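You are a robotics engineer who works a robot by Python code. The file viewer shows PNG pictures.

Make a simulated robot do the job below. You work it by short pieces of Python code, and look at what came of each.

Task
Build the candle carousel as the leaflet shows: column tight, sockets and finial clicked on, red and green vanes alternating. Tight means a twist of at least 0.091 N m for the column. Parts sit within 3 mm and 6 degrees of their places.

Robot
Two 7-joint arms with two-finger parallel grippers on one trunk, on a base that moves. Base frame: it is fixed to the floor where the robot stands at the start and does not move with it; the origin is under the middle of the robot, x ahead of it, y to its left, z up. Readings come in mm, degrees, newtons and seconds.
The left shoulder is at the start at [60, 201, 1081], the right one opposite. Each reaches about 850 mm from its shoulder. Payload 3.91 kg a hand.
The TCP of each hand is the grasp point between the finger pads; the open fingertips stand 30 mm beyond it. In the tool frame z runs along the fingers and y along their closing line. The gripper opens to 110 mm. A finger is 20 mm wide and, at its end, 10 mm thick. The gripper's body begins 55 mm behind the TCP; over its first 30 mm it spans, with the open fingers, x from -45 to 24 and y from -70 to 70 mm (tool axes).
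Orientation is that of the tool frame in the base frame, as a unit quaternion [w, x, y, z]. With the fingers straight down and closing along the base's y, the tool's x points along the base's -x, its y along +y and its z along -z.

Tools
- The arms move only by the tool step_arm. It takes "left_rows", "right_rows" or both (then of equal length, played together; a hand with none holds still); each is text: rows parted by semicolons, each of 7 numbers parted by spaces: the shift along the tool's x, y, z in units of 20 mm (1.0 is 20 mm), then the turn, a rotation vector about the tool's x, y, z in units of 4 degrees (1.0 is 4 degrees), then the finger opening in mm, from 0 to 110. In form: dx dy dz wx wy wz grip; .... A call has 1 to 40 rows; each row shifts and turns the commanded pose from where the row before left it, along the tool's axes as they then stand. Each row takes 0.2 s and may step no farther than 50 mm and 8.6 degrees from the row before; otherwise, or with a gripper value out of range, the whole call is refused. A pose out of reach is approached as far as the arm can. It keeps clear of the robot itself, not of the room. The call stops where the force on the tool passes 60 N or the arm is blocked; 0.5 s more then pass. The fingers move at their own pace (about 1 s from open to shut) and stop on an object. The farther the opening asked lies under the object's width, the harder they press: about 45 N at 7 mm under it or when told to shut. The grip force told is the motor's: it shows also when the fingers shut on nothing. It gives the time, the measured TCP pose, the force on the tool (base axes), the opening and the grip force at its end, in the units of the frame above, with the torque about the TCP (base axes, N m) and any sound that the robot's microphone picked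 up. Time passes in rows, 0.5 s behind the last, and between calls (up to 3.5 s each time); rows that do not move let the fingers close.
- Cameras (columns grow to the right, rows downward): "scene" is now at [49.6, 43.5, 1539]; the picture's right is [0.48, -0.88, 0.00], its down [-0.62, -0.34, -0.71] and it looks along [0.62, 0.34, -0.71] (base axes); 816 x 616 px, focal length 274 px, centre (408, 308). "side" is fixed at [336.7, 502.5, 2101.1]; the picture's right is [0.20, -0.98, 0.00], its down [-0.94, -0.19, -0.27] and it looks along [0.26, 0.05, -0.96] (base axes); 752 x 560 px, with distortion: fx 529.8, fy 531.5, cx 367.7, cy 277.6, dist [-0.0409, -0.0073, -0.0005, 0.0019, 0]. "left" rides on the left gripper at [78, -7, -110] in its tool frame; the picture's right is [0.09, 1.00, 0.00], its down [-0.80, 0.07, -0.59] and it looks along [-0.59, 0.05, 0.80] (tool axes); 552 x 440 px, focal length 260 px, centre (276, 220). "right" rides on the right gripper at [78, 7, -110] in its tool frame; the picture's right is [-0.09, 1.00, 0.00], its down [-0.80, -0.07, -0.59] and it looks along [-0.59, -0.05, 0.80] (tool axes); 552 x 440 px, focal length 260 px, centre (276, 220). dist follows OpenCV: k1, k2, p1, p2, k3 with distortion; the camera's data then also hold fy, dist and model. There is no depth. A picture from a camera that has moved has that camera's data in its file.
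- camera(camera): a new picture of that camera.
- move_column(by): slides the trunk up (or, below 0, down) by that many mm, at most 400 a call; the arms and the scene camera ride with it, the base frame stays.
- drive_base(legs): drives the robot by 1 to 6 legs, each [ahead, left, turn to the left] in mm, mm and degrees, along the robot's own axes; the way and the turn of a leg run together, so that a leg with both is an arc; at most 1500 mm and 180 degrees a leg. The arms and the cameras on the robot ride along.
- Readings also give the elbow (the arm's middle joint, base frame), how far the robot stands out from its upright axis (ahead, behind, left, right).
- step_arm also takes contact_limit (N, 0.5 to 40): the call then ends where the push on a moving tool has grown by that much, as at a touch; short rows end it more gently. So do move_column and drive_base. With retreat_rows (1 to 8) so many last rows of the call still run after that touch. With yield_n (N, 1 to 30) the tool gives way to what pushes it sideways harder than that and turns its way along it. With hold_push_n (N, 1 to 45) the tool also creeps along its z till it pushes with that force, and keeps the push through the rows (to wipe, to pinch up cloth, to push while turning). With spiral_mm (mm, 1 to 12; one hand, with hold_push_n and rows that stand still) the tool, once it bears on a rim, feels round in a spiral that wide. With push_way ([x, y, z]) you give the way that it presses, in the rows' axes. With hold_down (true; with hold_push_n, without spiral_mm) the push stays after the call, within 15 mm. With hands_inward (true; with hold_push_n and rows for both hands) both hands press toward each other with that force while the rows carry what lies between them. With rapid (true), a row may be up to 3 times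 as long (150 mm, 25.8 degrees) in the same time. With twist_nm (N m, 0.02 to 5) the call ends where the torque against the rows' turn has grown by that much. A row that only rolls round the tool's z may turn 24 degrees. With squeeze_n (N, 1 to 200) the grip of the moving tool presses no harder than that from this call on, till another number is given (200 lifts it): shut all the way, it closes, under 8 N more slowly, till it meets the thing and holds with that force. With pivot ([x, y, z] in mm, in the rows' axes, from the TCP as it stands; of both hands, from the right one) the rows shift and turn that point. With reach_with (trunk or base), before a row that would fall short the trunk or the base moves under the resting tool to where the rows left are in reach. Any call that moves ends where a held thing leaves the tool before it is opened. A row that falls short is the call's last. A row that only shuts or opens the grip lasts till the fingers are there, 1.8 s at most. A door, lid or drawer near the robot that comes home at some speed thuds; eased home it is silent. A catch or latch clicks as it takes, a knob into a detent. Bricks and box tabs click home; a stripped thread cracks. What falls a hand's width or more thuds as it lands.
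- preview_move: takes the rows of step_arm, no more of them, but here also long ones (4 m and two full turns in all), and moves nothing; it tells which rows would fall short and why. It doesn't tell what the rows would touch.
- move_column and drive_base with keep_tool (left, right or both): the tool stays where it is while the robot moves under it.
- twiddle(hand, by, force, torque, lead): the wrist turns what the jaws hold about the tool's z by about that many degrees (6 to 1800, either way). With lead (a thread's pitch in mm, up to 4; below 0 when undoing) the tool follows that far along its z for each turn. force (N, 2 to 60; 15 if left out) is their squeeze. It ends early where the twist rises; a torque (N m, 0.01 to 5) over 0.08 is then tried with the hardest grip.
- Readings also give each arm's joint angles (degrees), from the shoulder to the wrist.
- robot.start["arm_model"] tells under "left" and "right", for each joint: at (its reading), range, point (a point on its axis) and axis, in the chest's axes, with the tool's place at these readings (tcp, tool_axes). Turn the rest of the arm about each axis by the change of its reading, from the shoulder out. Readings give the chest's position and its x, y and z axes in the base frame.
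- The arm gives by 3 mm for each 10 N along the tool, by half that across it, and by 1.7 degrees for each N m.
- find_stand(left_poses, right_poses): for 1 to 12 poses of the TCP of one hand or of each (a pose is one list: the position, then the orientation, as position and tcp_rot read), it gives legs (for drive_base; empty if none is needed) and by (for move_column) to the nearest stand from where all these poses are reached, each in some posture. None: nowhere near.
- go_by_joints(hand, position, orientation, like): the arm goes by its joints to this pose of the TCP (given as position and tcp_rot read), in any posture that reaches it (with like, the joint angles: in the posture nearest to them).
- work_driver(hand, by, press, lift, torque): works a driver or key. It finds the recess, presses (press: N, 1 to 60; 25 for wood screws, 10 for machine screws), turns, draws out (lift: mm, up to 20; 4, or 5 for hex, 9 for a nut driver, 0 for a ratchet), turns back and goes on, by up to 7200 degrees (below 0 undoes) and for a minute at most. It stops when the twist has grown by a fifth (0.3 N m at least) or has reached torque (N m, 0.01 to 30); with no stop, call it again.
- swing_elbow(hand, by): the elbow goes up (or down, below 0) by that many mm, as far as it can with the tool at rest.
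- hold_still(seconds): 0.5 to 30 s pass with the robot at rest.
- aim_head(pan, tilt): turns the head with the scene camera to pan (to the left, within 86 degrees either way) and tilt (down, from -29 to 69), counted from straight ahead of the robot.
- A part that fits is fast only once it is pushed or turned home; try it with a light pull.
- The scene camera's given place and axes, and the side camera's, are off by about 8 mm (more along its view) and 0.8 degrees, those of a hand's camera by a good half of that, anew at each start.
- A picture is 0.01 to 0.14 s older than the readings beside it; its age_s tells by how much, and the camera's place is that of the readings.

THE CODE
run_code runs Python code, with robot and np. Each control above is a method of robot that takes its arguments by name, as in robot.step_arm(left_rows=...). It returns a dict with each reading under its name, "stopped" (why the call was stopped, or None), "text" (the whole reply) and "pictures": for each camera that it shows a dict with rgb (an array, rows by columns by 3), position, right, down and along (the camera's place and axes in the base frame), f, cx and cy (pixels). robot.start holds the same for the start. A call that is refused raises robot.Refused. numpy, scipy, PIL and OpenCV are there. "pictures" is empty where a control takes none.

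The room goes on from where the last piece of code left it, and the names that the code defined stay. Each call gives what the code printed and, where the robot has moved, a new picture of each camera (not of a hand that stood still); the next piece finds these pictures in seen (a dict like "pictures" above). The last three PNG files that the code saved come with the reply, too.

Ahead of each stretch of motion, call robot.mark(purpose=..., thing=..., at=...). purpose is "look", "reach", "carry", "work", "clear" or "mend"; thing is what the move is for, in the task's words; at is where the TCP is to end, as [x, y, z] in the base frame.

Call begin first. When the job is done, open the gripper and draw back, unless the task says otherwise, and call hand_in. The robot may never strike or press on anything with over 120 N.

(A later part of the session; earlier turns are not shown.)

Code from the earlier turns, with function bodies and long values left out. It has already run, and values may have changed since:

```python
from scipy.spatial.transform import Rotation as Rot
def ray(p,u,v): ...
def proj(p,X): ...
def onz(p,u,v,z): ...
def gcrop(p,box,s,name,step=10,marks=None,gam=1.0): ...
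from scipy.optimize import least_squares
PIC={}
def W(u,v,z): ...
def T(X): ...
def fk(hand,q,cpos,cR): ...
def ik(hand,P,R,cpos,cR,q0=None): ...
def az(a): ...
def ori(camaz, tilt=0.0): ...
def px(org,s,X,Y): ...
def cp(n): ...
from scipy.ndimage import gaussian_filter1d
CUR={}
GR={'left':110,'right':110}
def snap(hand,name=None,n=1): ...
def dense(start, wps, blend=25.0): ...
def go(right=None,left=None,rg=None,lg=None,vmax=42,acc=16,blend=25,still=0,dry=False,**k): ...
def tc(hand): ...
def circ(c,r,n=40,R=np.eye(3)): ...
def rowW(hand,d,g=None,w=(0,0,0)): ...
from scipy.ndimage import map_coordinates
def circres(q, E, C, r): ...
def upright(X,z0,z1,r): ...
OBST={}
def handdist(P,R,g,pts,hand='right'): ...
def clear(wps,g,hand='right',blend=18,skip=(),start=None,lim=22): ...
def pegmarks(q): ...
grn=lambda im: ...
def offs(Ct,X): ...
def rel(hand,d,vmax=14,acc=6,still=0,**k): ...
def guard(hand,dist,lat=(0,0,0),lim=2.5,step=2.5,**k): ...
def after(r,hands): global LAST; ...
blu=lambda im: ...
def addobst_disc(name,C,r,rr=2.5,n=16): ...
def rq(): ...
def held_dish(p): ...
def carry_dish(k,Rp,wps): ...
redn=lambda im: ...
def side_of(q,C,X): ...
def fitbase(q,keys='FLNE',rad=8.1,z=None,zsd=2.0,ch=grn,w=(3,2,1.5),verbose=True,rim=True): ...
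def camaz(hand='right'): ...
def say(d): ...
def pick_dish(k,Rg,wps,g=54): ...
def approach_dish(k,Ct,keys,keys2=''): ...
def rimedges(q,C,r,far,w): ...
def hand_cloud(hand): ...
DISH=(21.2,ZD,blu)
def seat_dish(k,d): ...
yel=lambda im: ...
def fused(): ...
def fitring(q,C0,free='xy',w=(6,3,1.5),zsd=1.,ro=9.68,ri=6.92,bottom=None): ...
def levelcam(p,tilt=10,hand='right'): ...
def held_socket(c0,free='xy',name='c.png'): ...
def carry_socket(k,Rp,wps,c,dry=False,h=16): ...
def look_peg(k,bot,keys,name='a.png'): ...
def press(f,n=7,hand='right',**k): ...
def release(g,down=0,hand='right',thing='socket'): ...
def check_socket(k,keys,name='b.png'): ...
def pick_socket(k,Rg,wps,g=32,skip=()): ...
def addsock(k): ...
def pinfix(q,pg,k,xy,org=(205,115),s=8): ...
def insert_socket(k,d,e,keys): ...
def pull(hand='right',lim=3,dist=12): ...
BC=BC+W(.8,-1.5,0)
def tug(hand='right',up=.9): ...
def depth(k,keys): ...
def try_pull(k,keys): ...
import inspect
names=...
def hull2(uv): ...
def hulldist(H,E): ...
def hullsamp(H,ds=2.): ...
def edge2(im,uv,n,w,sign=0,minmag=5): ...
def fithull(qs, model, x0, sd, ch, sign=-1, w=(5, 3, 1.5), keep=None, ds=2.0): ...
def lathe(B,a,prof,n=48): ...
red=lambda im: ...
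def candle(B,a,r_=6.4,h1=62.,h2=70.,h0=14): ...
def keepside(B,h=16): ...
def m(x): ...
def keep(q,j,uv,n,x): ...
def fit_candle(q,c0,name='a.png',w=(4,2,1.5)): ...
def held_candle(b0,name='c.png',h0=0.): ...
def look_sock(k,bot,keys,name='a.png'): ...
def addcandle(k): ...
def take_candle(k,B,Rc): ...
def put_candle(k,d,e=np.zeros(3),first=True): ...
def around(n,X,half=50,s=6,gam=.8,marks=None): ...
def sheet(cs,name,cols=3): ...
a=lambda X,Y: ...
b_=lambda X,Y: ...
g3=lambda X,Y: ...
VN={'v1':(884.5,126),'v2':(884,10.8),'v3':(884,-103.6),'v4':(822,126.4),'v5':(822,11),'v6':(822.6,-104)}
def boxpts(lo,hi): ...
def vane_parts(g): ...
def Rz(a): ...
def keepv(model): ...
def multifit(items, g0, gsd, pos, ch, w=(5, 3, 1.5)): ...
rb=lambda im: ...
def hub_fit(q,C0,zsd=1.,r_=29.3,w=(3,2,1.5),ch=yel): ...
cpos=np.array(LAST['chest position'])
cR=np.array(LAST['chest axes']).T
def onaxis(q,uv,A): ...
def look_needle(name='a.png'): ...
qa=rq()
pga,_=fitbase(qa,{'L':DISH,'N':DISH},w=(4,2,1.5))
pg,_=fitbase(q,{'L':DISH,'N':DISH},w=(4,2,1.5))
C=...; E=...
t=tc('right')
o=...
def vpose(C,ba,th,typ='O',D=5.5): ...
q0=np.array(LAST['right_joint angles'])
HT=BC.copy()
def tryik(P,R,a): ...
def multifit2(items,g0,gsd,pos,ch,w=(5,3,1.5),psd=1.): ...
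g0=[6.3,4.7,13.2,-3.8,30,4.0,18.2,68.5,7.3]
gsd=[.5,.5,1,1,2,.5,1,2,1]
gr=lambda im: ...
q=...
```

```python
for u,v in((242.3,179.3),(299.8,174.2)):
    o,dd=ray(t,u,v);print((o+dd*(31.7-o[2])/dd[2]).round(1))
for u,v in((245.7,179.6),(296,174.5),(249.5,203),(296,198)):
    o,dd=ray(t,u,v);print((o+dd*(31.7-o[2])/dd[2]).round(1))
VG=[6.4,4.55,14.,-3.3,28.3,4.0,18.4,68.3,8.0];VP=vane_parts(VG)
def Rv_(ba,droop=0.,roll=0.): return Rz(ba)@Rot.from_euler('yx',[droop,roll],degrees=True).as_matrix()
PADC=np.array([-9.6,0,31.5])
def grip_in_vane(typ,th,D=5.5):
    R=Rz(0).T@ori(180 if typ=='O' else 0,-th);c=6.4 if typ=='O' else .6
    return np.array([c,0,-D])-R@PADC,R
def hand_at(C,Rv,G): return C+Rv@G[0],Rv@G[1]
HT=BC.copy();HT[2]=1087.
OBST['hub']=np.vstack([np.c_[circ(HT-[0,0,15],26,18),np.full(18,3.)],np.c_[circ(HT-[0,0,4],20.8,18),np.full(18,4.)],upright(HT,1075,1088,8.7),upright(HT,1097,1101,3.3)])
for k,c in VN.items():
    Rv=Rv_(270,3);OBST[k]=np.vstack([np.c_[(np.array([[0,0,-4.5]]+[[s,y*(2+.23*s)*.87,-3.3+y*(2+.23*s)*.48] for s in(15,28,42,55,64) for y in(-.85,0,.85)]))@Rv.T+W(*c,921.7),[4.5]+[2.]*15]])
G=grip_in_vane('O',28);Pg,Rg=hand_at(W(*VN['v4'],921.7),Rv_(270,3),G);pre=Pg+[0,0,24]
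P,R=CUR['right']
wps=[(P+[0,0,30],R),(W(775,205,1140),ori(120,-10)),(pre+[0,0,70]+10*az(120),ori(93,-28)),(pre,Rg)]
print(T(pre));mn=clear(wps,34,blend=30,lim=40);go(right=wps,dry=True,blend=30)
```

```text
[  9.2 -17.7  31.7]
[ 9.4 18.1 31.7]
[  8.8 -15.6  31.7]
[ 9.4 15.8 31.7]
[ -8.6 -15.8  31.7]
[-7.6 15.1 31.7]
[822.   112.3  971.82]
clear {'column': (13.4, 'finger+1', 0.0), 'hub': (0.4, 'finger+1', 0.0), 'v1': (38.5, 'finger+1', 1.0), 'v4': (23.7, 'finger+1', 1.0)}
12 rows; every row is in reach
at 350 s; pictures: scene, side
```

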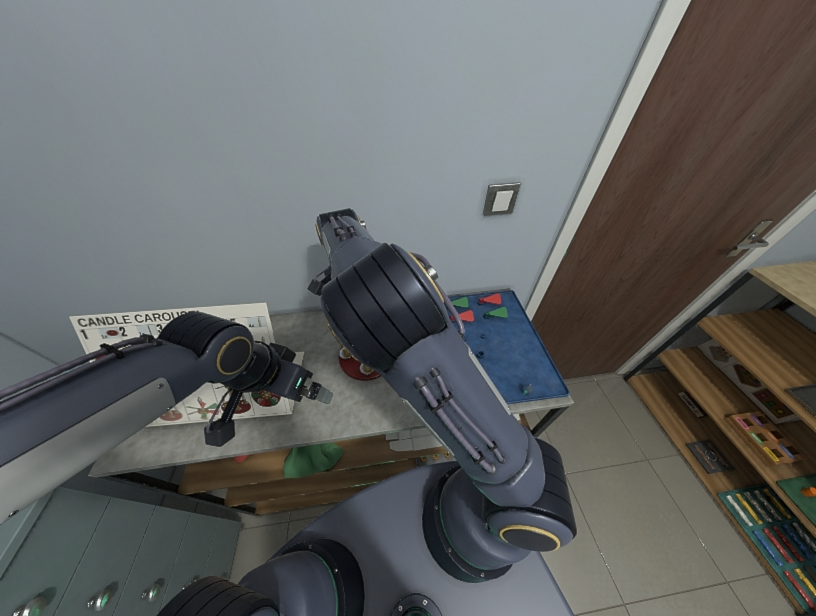

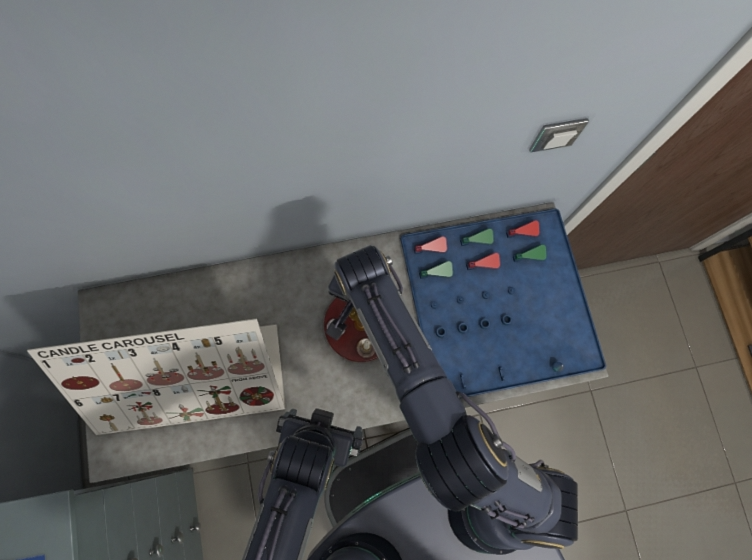

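```python
wps=[(P+[0,0,38],R),(W(775,205,1150),ori(120,-10)),(pre+[0,0,70]+10*az(120),ori(93,-28)),(pre,Rg)]
tt,PP,QQ=dense(CUR['right'],wps,20);print([(round(PP[i][2]-P[2]),round(np.linalg.norm((PP[i]-P)[:2]),1)) for i in range(0,130,12)])
robot.mark(purpose='reach',thing='green vane',at=pre.tolist())
r=go(right=wps,rg=lambda i,n:34 if i<4 else 22,blend=20,still=2)
PIC['v4a']=('right',snap('right',n=4));q=cp('v4a')
gcrop(q,(205,130,345,280),8,'a.png',step=10,gam=.7,marks=proj(q,np.vstack(VP)@Rv_(270,3).T+W(*VN['v4'],921.7)))
```

```text
[(0, np.float64(0.0)), (6, np.float64(0.1)), (12, np.float64(0.2)), (17, np.float64(0.4)), (23, np.float64(0.9)), (27, np.float64(1.8)), (31, np.float64(3.3)), (33, np.float64(5.3)), (35, np.float64(7.9)), (36, np.float64(10.9)), (37, np.float64(14.3))]
t 354.0  {'right_mean force': [0.17, 0.21, -0.2]}
  right [822.8 114.3 972.5] rd [-1.   1.6 -2.6] F [ 0.3 -0.7  0.1] grip 22.0 0.0 q [-9, 56, -50, 78, 58, 68, 52] elb [ 592.  101. 1338.]
   err [0.8 2.  0.7] [0.17 0.07 0.24]
at 354 s; pictures: scene, right, side, a.png
```

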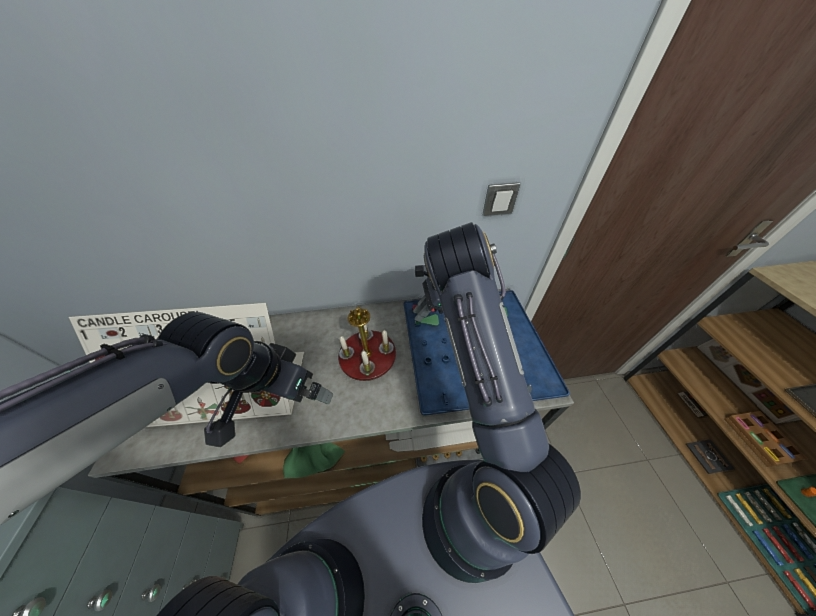

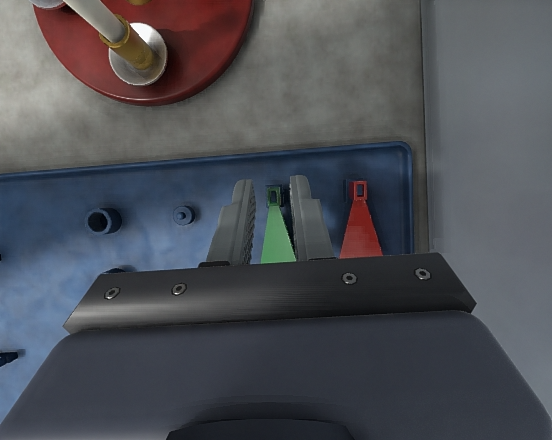

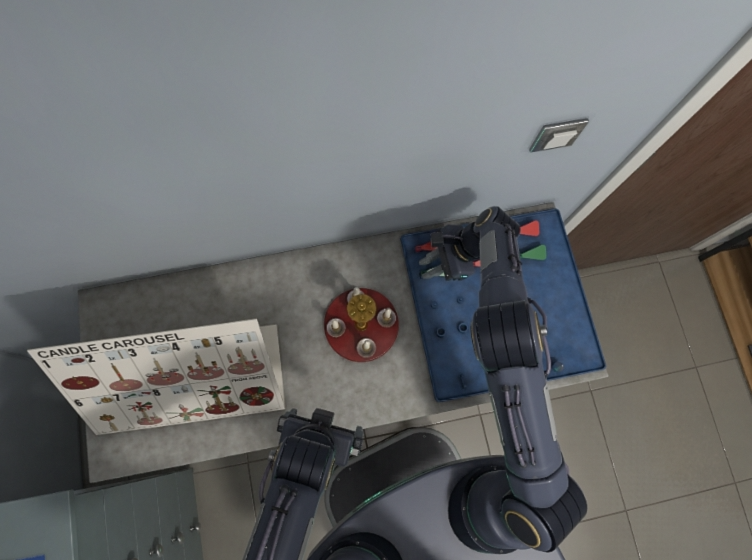

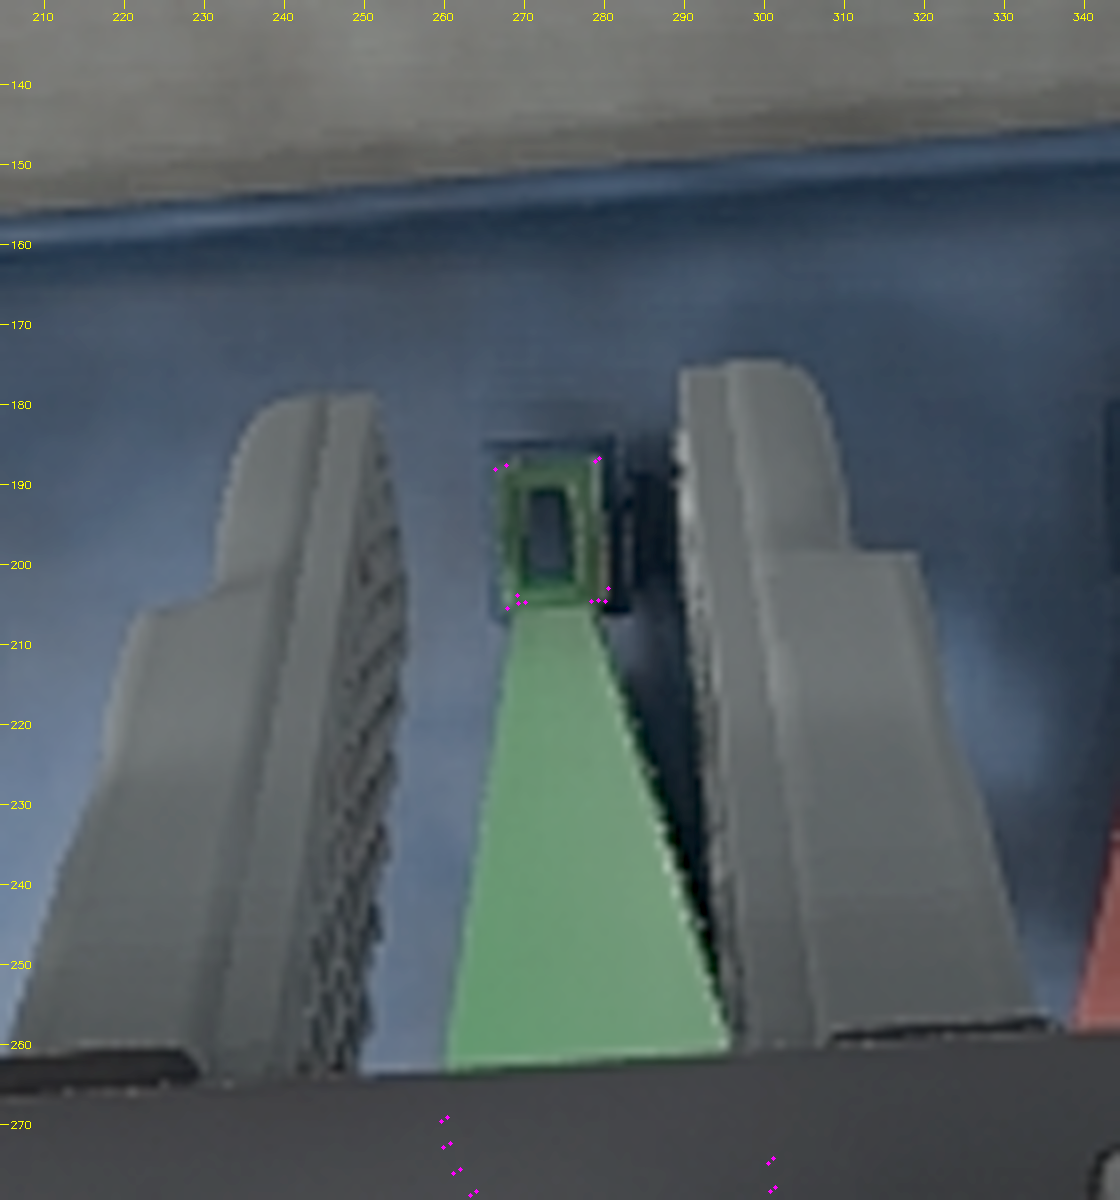

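```python
print('wall',T(onz(q,421.5,20,897)),T(onz(q,427,240,897)))
SLOT=np.array([[x,y,0] for x in(-4.2,4.2) for y in(-2.2,2.2)])
def finger_hulls(g):
    t=tc('right');out=[]
    for s in(1,-1):
        out.append(hull2(proj(t,boxpts([-9,s*(g/2+.8),8],[9.6,s*(g/2+11),31.7]))));out.append(hull2(proj(t,boxpts([-9,s*(g/2+.8),-50],[9.6,s*(g/2+16),10]))))
    return out
def visible(uv,g,m=1.5):
    ok=uv[:,1]<259.5-0.06*(uv[:,0]-276)
    for H_ in finger_hulls(g): ok&=hulldist(H_,uv)>m
    return ok
def fit_vane(q,C0,Rv0,g,sd=(2,2,.8,.3,.3,2),w=(4,2.5,1.5),name='a.png',m=1.5,slot=True,box=None):
    sd=np.array(sd,float);y=np.zeros(6);im=q['rgb'].astype(float)
    def pose(y): x=y*sd;return C0+Rv0@x[:3],Rv0@Rot.from_rotvec(np.radians(x[3:])).as_matrix()
    def M(y): C,Rv=pose(y);return [p@Rv.T+C for p in VP+[SLOT]]
    for ww in w:
        Ms=M(y);Es=[]
        for j in(0,1,2):
            if j==2 and (ww>2 or not slot): continue
            uv,nn=hullsamp(hull2(proj(q,Ms[j])),(1.2,3,1.2)[j]);ok=visible(uv,g,m)
            if j<2: ok&=hulldist(hull2(proj(q,Ms[1-j])),uv)>1.+ww/2
            E=edge2(im,uv[ok],nn[ok],ww if j else min(ww,3),0,4)[0]
            if len(E): Es.append((j,E))
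        f=lambda y:np.concatenate([hulldist(hull2(proj(q,M(y)[j])),E) for j,E in Es])
        y=least_squares(lambda y:np.r_[f(y),y*.5],y,loss='cauchy',f_scale=.4 if ww<3 else 1.2).x
    e=np.abs(f(y));C,Rv=pose(y);print('vane d',(y*sd).round(2),len(e),int((e<.7).sum()),np.median(e).round(2))
    if name:
        u,v=proj(q,C).round().astype(int);gcrop(q,box or (u-40,max(v-45,0),u+40,v+55),10,name,step=10,gam=.7,marks=np.vstack([E for _,E in Es]))
    return C,Rv
C1,Rv1=fit_vane(q,W(*VN['v1'],921.7),Rv_(270,3),22,name='b.png');print(T(C1))
C,Rv=fit_vane(q,W(*VN['v4'],921.7),Rv_(270,3),22);print(T(C))
```

```text
wall [943.3  251.17 897.  ] [943.81  81.47 897.  ]
vane d [-0.71 -1.36  5.16  0.01  0.01 -0.13] 111 108 0.17
[883.14 126.44 926.89]
vane d [-0.11 -0.1  -0.02  0.86  0.16 -0.79] 94 77 0.26
[821.9  126.51 921.68]
at 354 s; pictures: b.png, a.png
```

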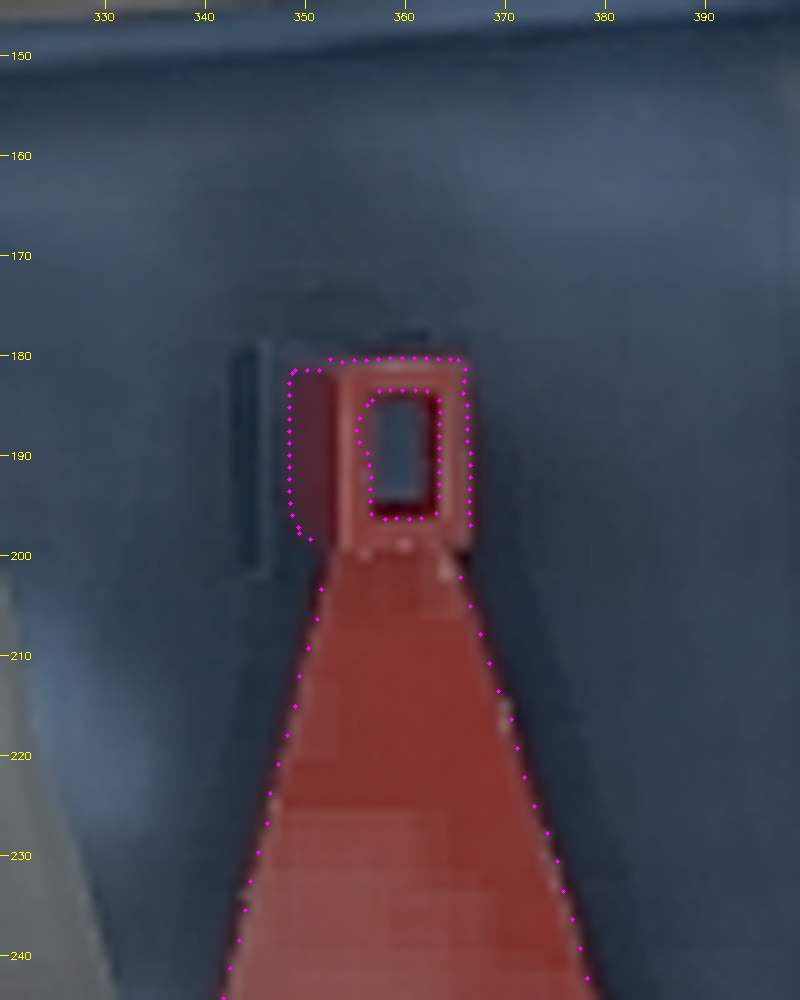

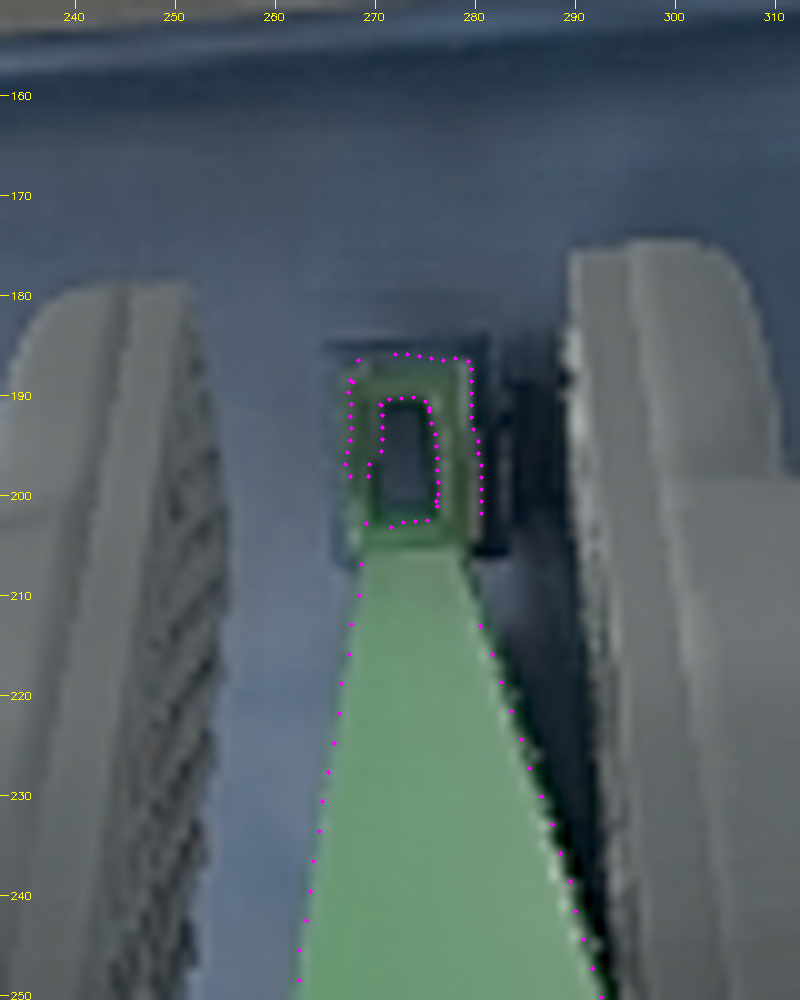

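```python
PADC=np.array([-9.2,0,31.5]);G=grip_in_vane('O',28)
C,Rv=fit_vane(q,W(*VN['v4'],921.7),Rv_(270,3),22,sd=(2,2,.05,.05,.05,2),w=(2,1.5,1.25),name=None)
Pg,Rg=hand_at(C,Rv,G)
robot.mark(purpose='reach',thing='green vane',at=Pg.tolist())
r=go(right=[(Pg,Rg)],vmax=10,acc=5,still=2)
PIC['v4b']=('right',snap('right',n=4));q=cp('v4b')
C,Rv=fit_vane(q,C,Rv,22,sd=(2,2,.05,.05,.05,2),w=(3,2,1.25))
def pad_in_vane(C,Rv):
    P,R=CUR['right'];x=Rv.T@(P+R@PADC-C);print('pad corner in vane',x.round(2),'yaw',round(np.degrees(np.arcsin((Rv.T@R[:,1])[0])),2),'roll',round(np.degrees(np.arcsin((Rv.T@R[:,1])[2])),2));return x
pad_in_vane(C,Rv)
```

```text
vane d [ 0.41  0.03 -0.    0.   -0.   -0.96] 90 81 0.29
t 355.3  {'right_mean force': [-0.07, -0.32, 0.08]}
  right [821.2 111.3 948.3] rd [-0.3  1.1 -1.9] F [0.2 0.1 0.2] grip 22.0 0.1 q [-7, 58, -48, 79, 59, 66, 50] elb [ 599.  100. 1326.]
   err [-0.6 -0.2  0.7] [ 0.22 -0.02 -0.16]
vane d [-0.8  -0.08  0.    0.01 -0.    0.4 ] 102 92 0.29
pad corner in vane [ 7.25 -0.58 -4.75] yaw 0.56 roll 0.02
at 355 s; pictures: scene, right, side, a.png
```

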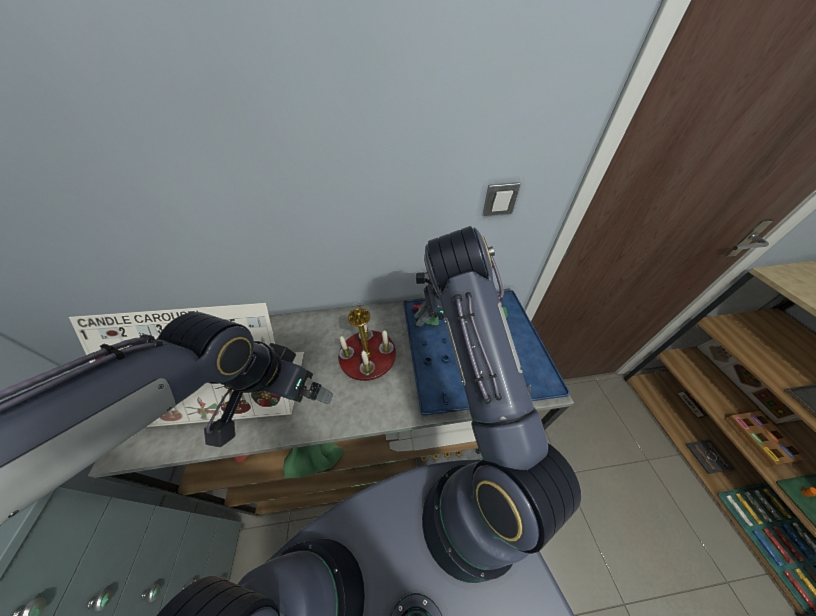

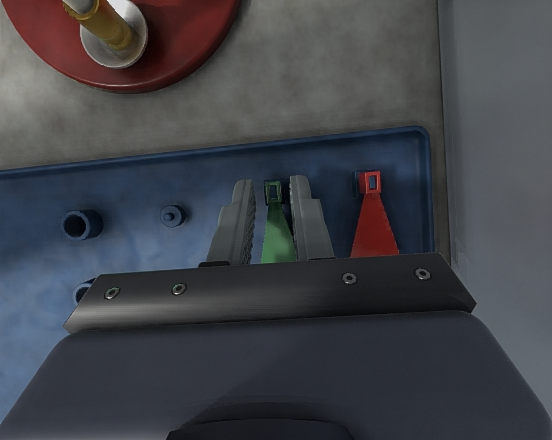

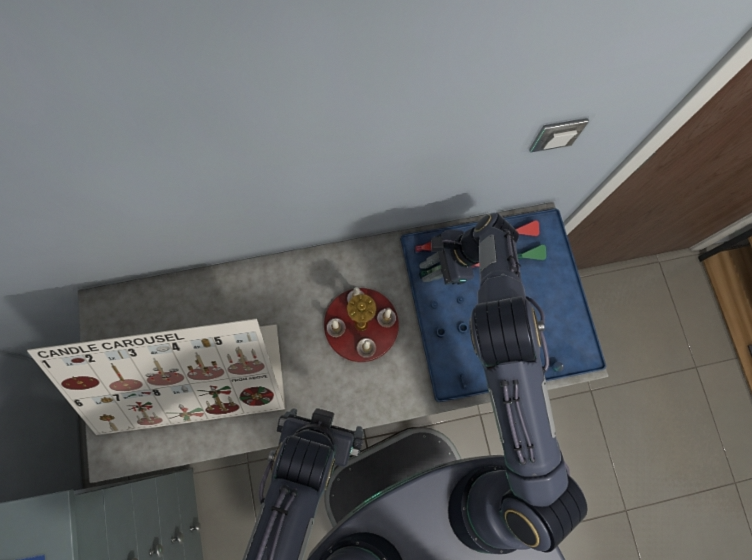

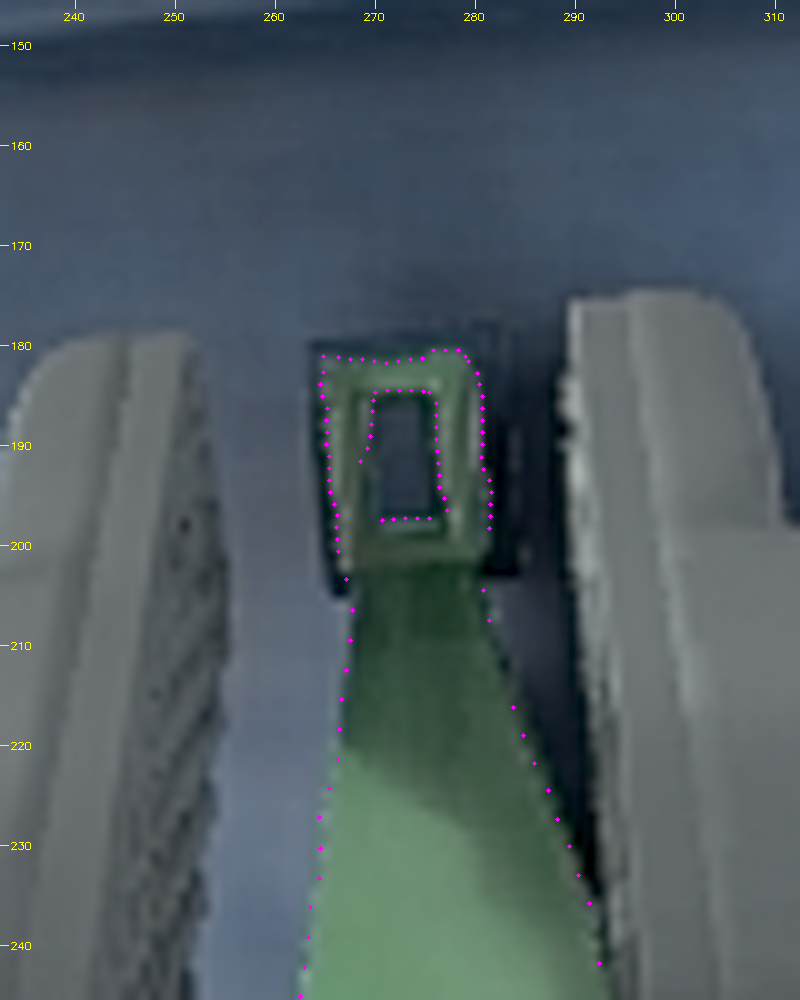

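```python
def close_on_vane(C,Rv,G,g=22):
    P,R=CUR['right'];Pg,Rg=hand_at(C,Rv,G);dd=Pg-P
    r=robot.step_arm(right_rows=rowW('right',dd*.9,g)+'; 0 0 0 0 0 0 0',squeeze_n=22);GR['right']=0;after(r,['right']);return r
r=close_on_vane(C,Rv,G)
PIC['v4c']=('right',snap('right',n=4));q=cp('v4c')
C,Rv=fit_vane(q,C,Rv,8,sd=(2,2,.05,.05,.05,2),w=(3,2,1.25),m=0.5);pad_in_vane(C,Rv)
```

```text
t 356.6  
  right [821.5 112.3 947.6] rd [ 0.3  1.6 -2.5] F [-0.2 -0.2 -0.2] grip 9.0 19.2 q [-7, 58, -48, 79, 59, 65, 50] elb [ 599.  101. 1329.]
vane d [ 2.24 -0.45  0.    0.    0.   -1.78] 38 35 0.28
pad corner in vane [ 4.09  0.41 -5.51] yaw -1.23 roll 0.1
at 357 s; pictures: scene, right, side, a.png
```

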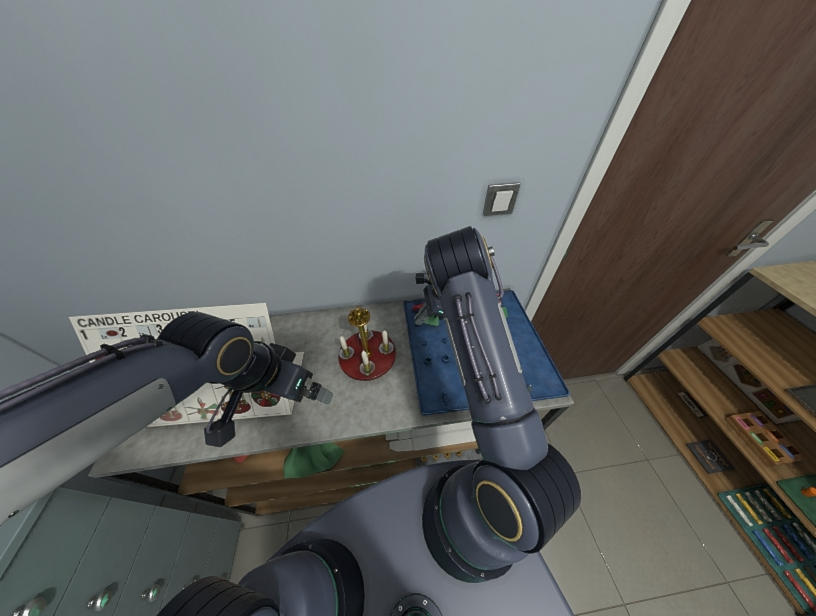

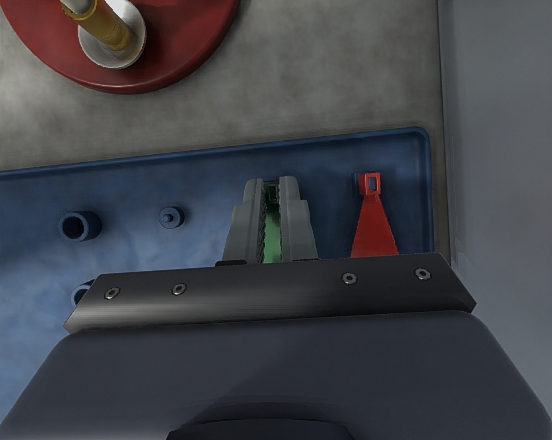

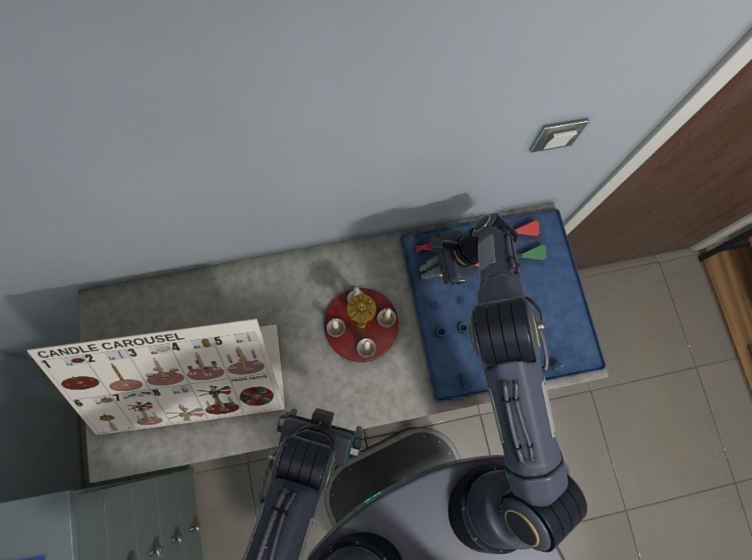

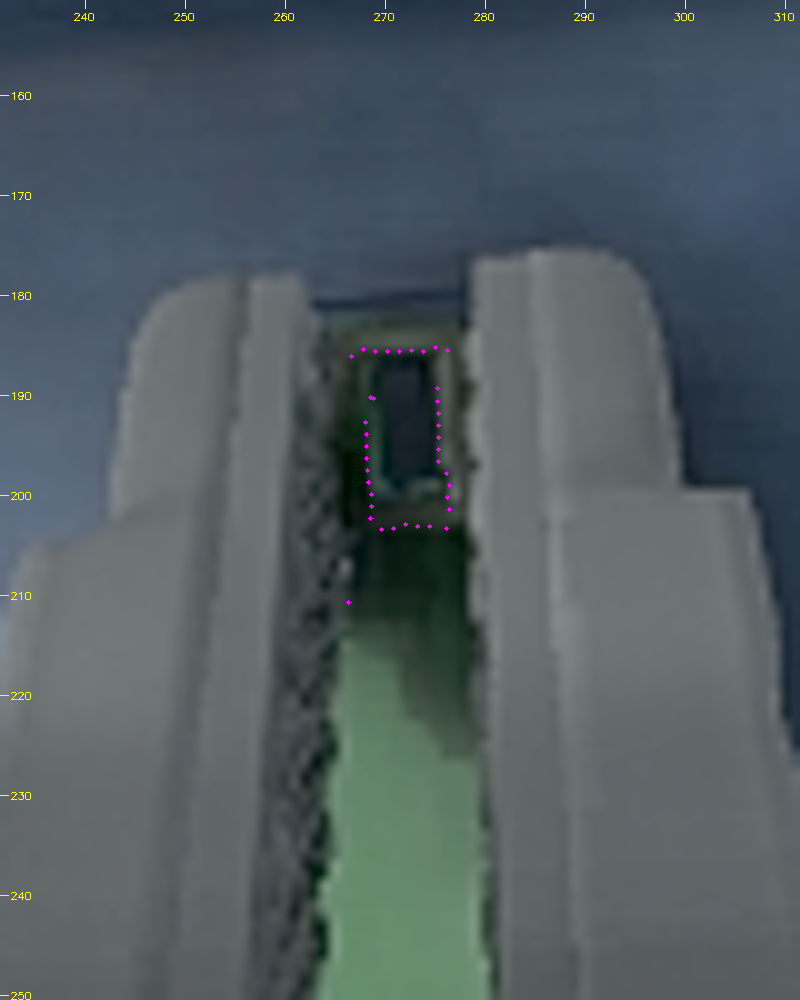

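```python
def held_from(q,uv,Rv,z=921.7):
    P,R=CUR['right'];Ct=R.T@(onz(q,*uv,z)-P);print('held C',Ct.round(2));Rt=R.T@Rv
    # the pads square the block up
    y=np.array([0,np.sign(Rt[1,1]),0.]);x=Rt[:,0].copy();x[1]=0;x/=np.linalg.norm(x);return Ct,np.array([x,y,np.cross(x,y)]).T
def hand_for(C,Rv,held): R=Rv@held[1].T;return C-R@held[0],R
held=held_from(q,(272.1,192.6),Rv_(270,3));OBST.pop('v4')
ba=295;TR=20.8
Ph,Rh=hand_for(HT+TR*az(ba)+[0,0,26],Rv_(ba),held);P,R=CUR['right']
wps=[(P+[0,0,45],R),(P+W(-15,25,140),ori(97,-29)),(Ph+[0,0,28]+28*az(300),Rh),(Ph,Rh)]
mn=clear(wps,9,blend=25,lim=40);go(right=wps,dry=True)
if mn>10:
    robot.mark(purpose='carry',thing='green vane',at=Ph.tolist())
    r=go(right=wps,vmax=30,acc=8,still=2)
    PIC['h1a']=('right',snap('right',n=4));q=cp('h1a')
    gcrop(q,(205,105,345,245),9,'a.png',step=10,gam=.8,marks=proj(q,np.vstack([circ(HT-[0,0,13.6],28.9,36),[HT+TR*az(55+60*i) for i in range(6)],circ(HT+[0,0,8.6],8.6,18)])))
```

```text
held C [-0.91 -0.01 29.72]
clear {'column': (27.9, 'finger-1', 1.0), 'hub': (16.9, 'finger-1', 1.0)}
10 rows; every row is in reach
t 360.1  {'right_mean force': [-0.11, 0.32, -0.35]}
Traceback (most recent call last):
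  File "code138", line 13, in <module>
    r=go(right=wps,vmax=30,acc=8,still=2)
  File "code14", line 74, in go
    after(r,list(sm))
    ~~~~~^^^^^^^^^^^^
  File "code42", line 15, in after
    print(' ',h,T(P).round(1),'rd',T(np.array(r[h+'_position'])-P).round(1),'F',T(r[h+'_contact_force']).round(1),'grip',r[h+'_grip_width'],r[h+'_gripper_force'],'q',np.round(r[h+'_joint angles']).astype(int).tolist(),'elb',T(r[h+'_elbow']).round())
                ~^^^
  File "code6", line 8, in T
    def T(X): return np.array(X)@TR.T
                                 ^^^^
AttributeError: 'float' object has no attribute 'T'
at 360 s; pictures: scene, right, side
```

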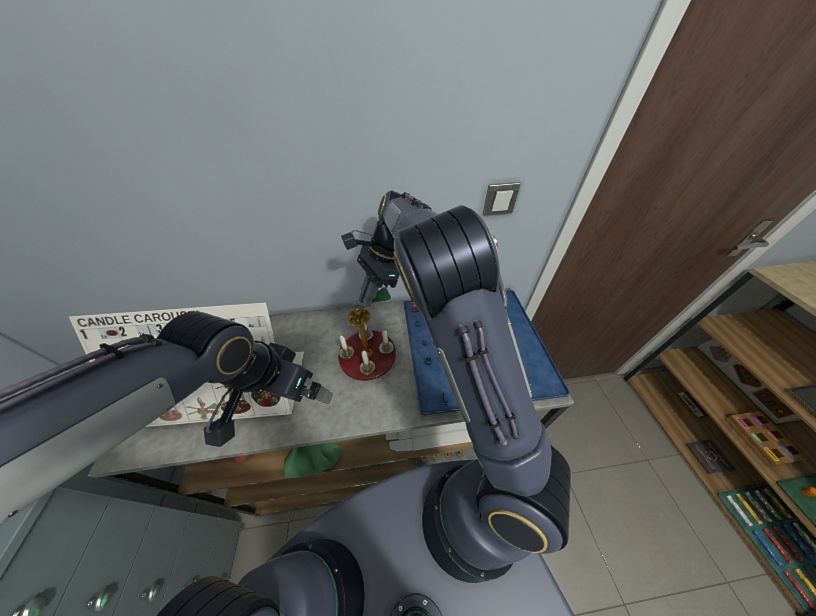

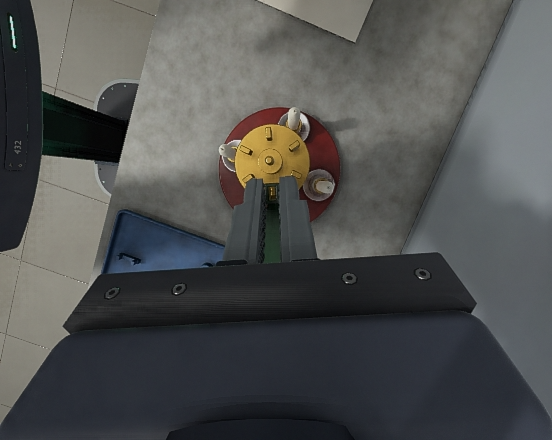

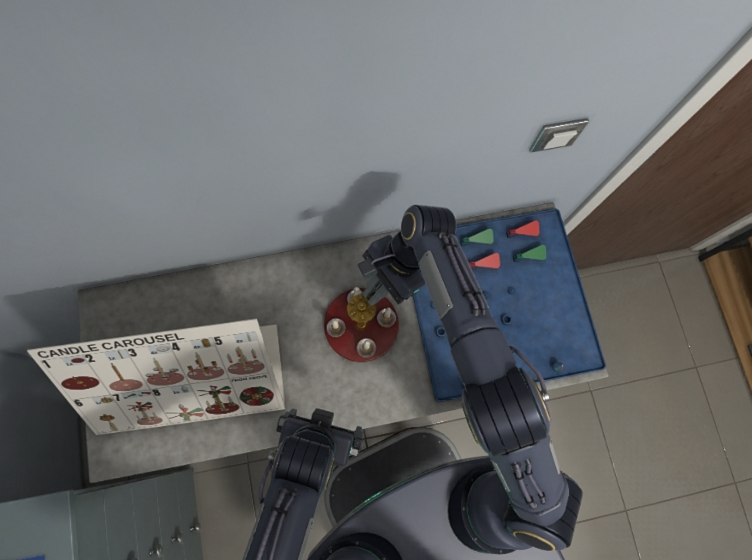

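```python
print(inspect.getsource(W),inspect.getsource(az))
TR=np.array([W(1,0,0),W(0,1,0),[0,0,1.]]);TABR=20.8
import types,builtins
used=set()
for n_,f_ in list(globals().items()):
    if isinstance(f_,types.FunctionType) and f_.__globals__ is globals():
        def names(co):
            s=set(co.co_names)
            for k in co.co_consts:
                if isinstance(k,types.CodeType): s|=names(k)
            return s
        used|=names(f_.__code__)
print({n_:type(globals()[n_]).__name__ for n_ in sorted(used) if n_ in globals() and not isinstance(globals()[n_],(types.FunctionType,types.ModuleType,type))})
after(LAST,['right'])
PIC['h1a']=('right',snap('right',n=4));q=cp('h1a')
gcrop(q,(215,105,335,225),10,'a.png',step=10,gam=.8,marks=proj(q,np.vstack([circ(HT-[0,0,13.6],28.9,36),[HT+TABR*az(55+60*i) for i in range(6)],circ(HT+[0,0,8.6],8.6,18)])))
```

```text
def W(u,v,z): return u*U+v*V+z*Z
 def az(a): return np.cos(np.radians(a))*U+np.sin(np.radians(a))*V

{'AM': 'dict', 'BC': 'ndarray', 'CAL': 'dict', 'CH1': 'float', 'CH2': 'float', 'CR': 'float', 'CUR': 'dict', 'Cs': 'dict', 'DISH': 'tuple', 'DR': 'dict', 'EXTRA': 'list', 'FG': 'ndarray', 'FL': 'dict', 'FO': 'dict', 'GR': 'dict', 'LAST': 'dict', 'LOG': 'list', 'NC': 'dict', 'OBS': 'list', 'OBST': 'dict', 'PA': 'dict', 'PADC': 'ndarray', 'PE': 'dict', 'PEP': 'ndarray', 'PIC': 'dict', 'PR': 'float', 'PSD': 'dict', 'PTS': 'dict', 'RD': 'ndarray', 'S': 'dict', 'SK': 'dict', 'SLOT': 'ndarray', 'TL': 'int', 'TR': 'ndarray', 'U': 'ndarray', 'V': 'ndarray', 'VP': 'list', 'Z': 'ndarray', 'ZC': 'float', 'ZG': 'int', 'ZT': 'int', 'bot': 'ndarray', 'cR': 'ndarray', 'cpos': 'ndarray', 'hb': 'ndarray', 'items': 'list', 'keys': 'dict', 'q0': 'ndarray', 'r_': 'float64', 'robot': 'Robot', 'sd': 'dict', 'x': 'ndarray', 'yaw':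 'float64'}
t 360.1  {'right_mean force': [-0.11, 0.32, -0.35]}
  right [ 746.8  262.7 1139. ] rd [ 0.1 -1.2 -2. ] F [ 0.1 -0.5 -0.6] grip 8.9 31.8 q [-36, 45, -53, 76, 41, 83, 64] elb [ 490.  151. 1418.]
at 360 s; pictures: a.png
```

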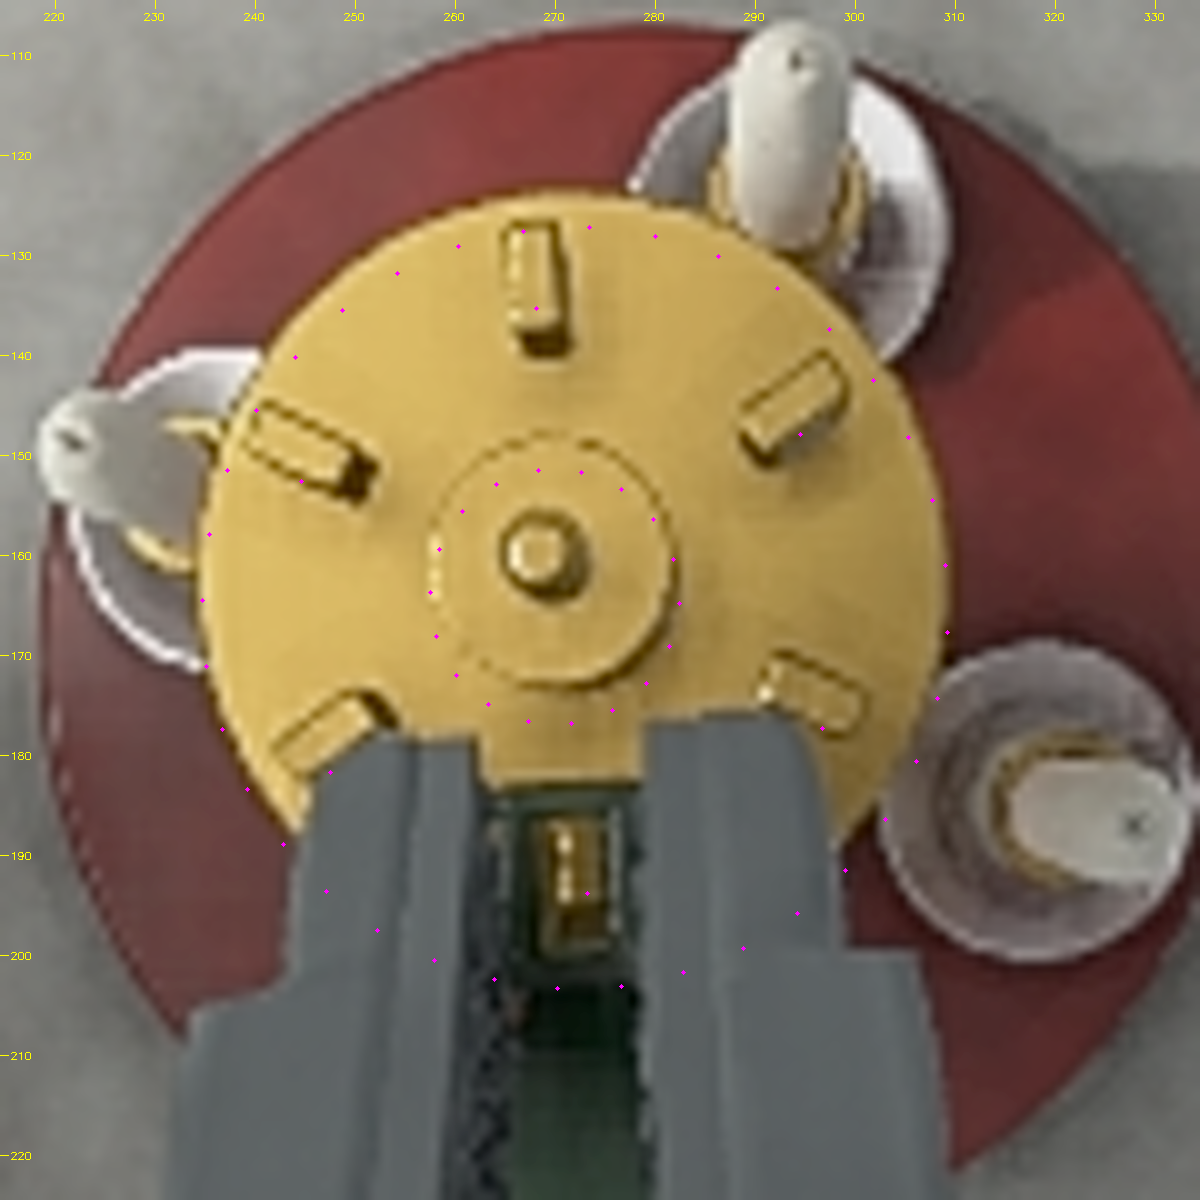

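```python
TABH=np.array([3.65,1.9])
def tab_rect(Hc,a,n=1):
    e=[(s,t_) for s in np.linspace(-3,3,7) for t_ in(-1,1)];P1=np.array([[s,t_*TABH[1],0] for s,t_ in e]+[[t_*TABH[0],s,0] for s in(-1,0,1) for t_ in(-1,1)])
    N1=np.array([[0,t_,0] for s,t_ in e]+[[t_,0,0] for s in(-1,0,1) for t_ in(-1,1)],float)
    return Hc+(P1+[TABR,0,0])@Rz(a).T,N1@Rz(a).T
def fit_hub(q,H0,ph0,g=9,bare=range(6),name='a.png',span=4.,pspan=6.,placed=()):
    # centre from the disc's rim, then centre and turn from the outlines of the bare tabs
    im=q['rgb'].astype(float);x=np.zeros(3);dz=np.array([0,0,-13.6])
    occ=[hull2(proj(q,p@Rv_(ph0+60*i,3).T+H0+TABR*az(ph0+60*i)+[0,0,.6])) for i in placed for p in VP]
    for ww in(span+1,3,1.5):
        X=circ(H0+x+dz,28.9,120);uv=proj(q,X);ok=visible(uv,g,2)&~((uv[:,1]>178)&(np.abs(uv[:,0]-272)<14))
        for o in occ: ok&=hulldist(o,uv)>3
        c=proj(q,H0+x+dz);nn=(uv-c)/np.linalg.norm(uv-c,axis=1)[:,None]
        E=edge2(im,uv[ok],nn[ok],ww,0,6)[0];f=lambda x:circres(q,E,H0+x+dz,28.9)
        x=least_squares(lambda x:np.r_[f(x),x[2]/.5],x,loss='cauchy',f_scale=.4 if ww<2 else 1.2).x
    Hd=H0+x;n_in=int((np.abs(f(x))<.7).sum());L_=im@[.4,.45,.15]
    def score(p):
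        s=0
        for i in bare:
            X,N=tab_rect(Hd+[p[0],p[1],0],p[2]+60*i);uv=proj(q,X);ok=visible(uv,g,1.5)&~((uv[:,1]>178)&(np.abs(uv[:,0]-272)<14))
            if not ok.any(): continue
            v=[map_coordinates(L_,proj(q,X+k*N)[:,::-1].T,order=1) for k in(-.9,0,.9)]
            s+=np.sqrt(np.abs(v[0]-v[1])+np.abs(v[2]-v[1])+4)[ok].sum()-np.sqrt(12)*ok.sum()
        return s
    phs=np.arange(ph0-pspan,ph0+pspan+.01,.25);sc=[score([0,0,p]) for p in phs];ph=phs[int(np.argmax(gaussian_filter1d(sc,2,mode='nearest')))]
    print('hub',T(Hd).round(2),'rim',len(E),n_in,'phase',ph,'score',round(max(sc)),round(np.median(sc)))
    if name:
        u,v=proj(q,Hd).round().astype(int);u0,v0=min(u-45,250),min(v-45,170)
        gcrop(q,(u0,v0,max(u+45,295),max(v+50,212)),11,name,step=10,gam=.8,marks=np.vstack([E]+[proj(q,Hd+(np.array([[s*TABH[0]+TABR,t_*TABH[1],0] for s in(-1,1) for t_ in(-1,1)]))@Rz(ph+60*i).T) for i in range(6)]))
    return Hd,ph
Hd,ph=fit_hub(q,HT,55)
tp=np.array([onz(q,*p,Hd[2]) for p in((267.5,131.8),(293.6,144.6),(296,173.8),(247,178.3),(244.5,148.8))]);
s=least_squares(lambda x:np.concatenate([(t_-(W(x[0],x[1],Hd[2])+x[3]*az(x[2]+60*i)))[:2] for t_,i in zip(tp,(1,0,5,3,2))]),[732,291,55,20.8]);print(s.x,s.fun.round(2))
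def vane_now(held): P,R=CUR['right'];return P+R@held[0],R@held[1]
def vane_off(held,Hd,a):
    C,Rv=vane_now(held);d=Hd+TABR*az(a)-(C-14*Rv[:,2]);e=Rot.from_matrix(Rv_(a).T@Rv).as_rotvec(degrees=True)
    print('   tab from block foot: out %.2f side %.2f down %.2f; roll %.1f droop %.1f yaw %.1f'%(d@az(a),d@az(a+90),-d[2],*e));return d
d=vane_off(held,Hd,ph+240)
```

```text
hub [ 731.43  293.62 1086.96] rim 84 79 phase 55.0 score 442 289
[731.21 293.65  54.86  20.63] [-0.1  -0.   -0.07 -0.15  0.04  0.04  0.1  -0.18  0.03  0.29]
   tab from block foot: out -0.49 side -0.71 down 11.45; roll -0.3 droop 0.0 yaw -0.3
at 360 s; pictures: a.png
```

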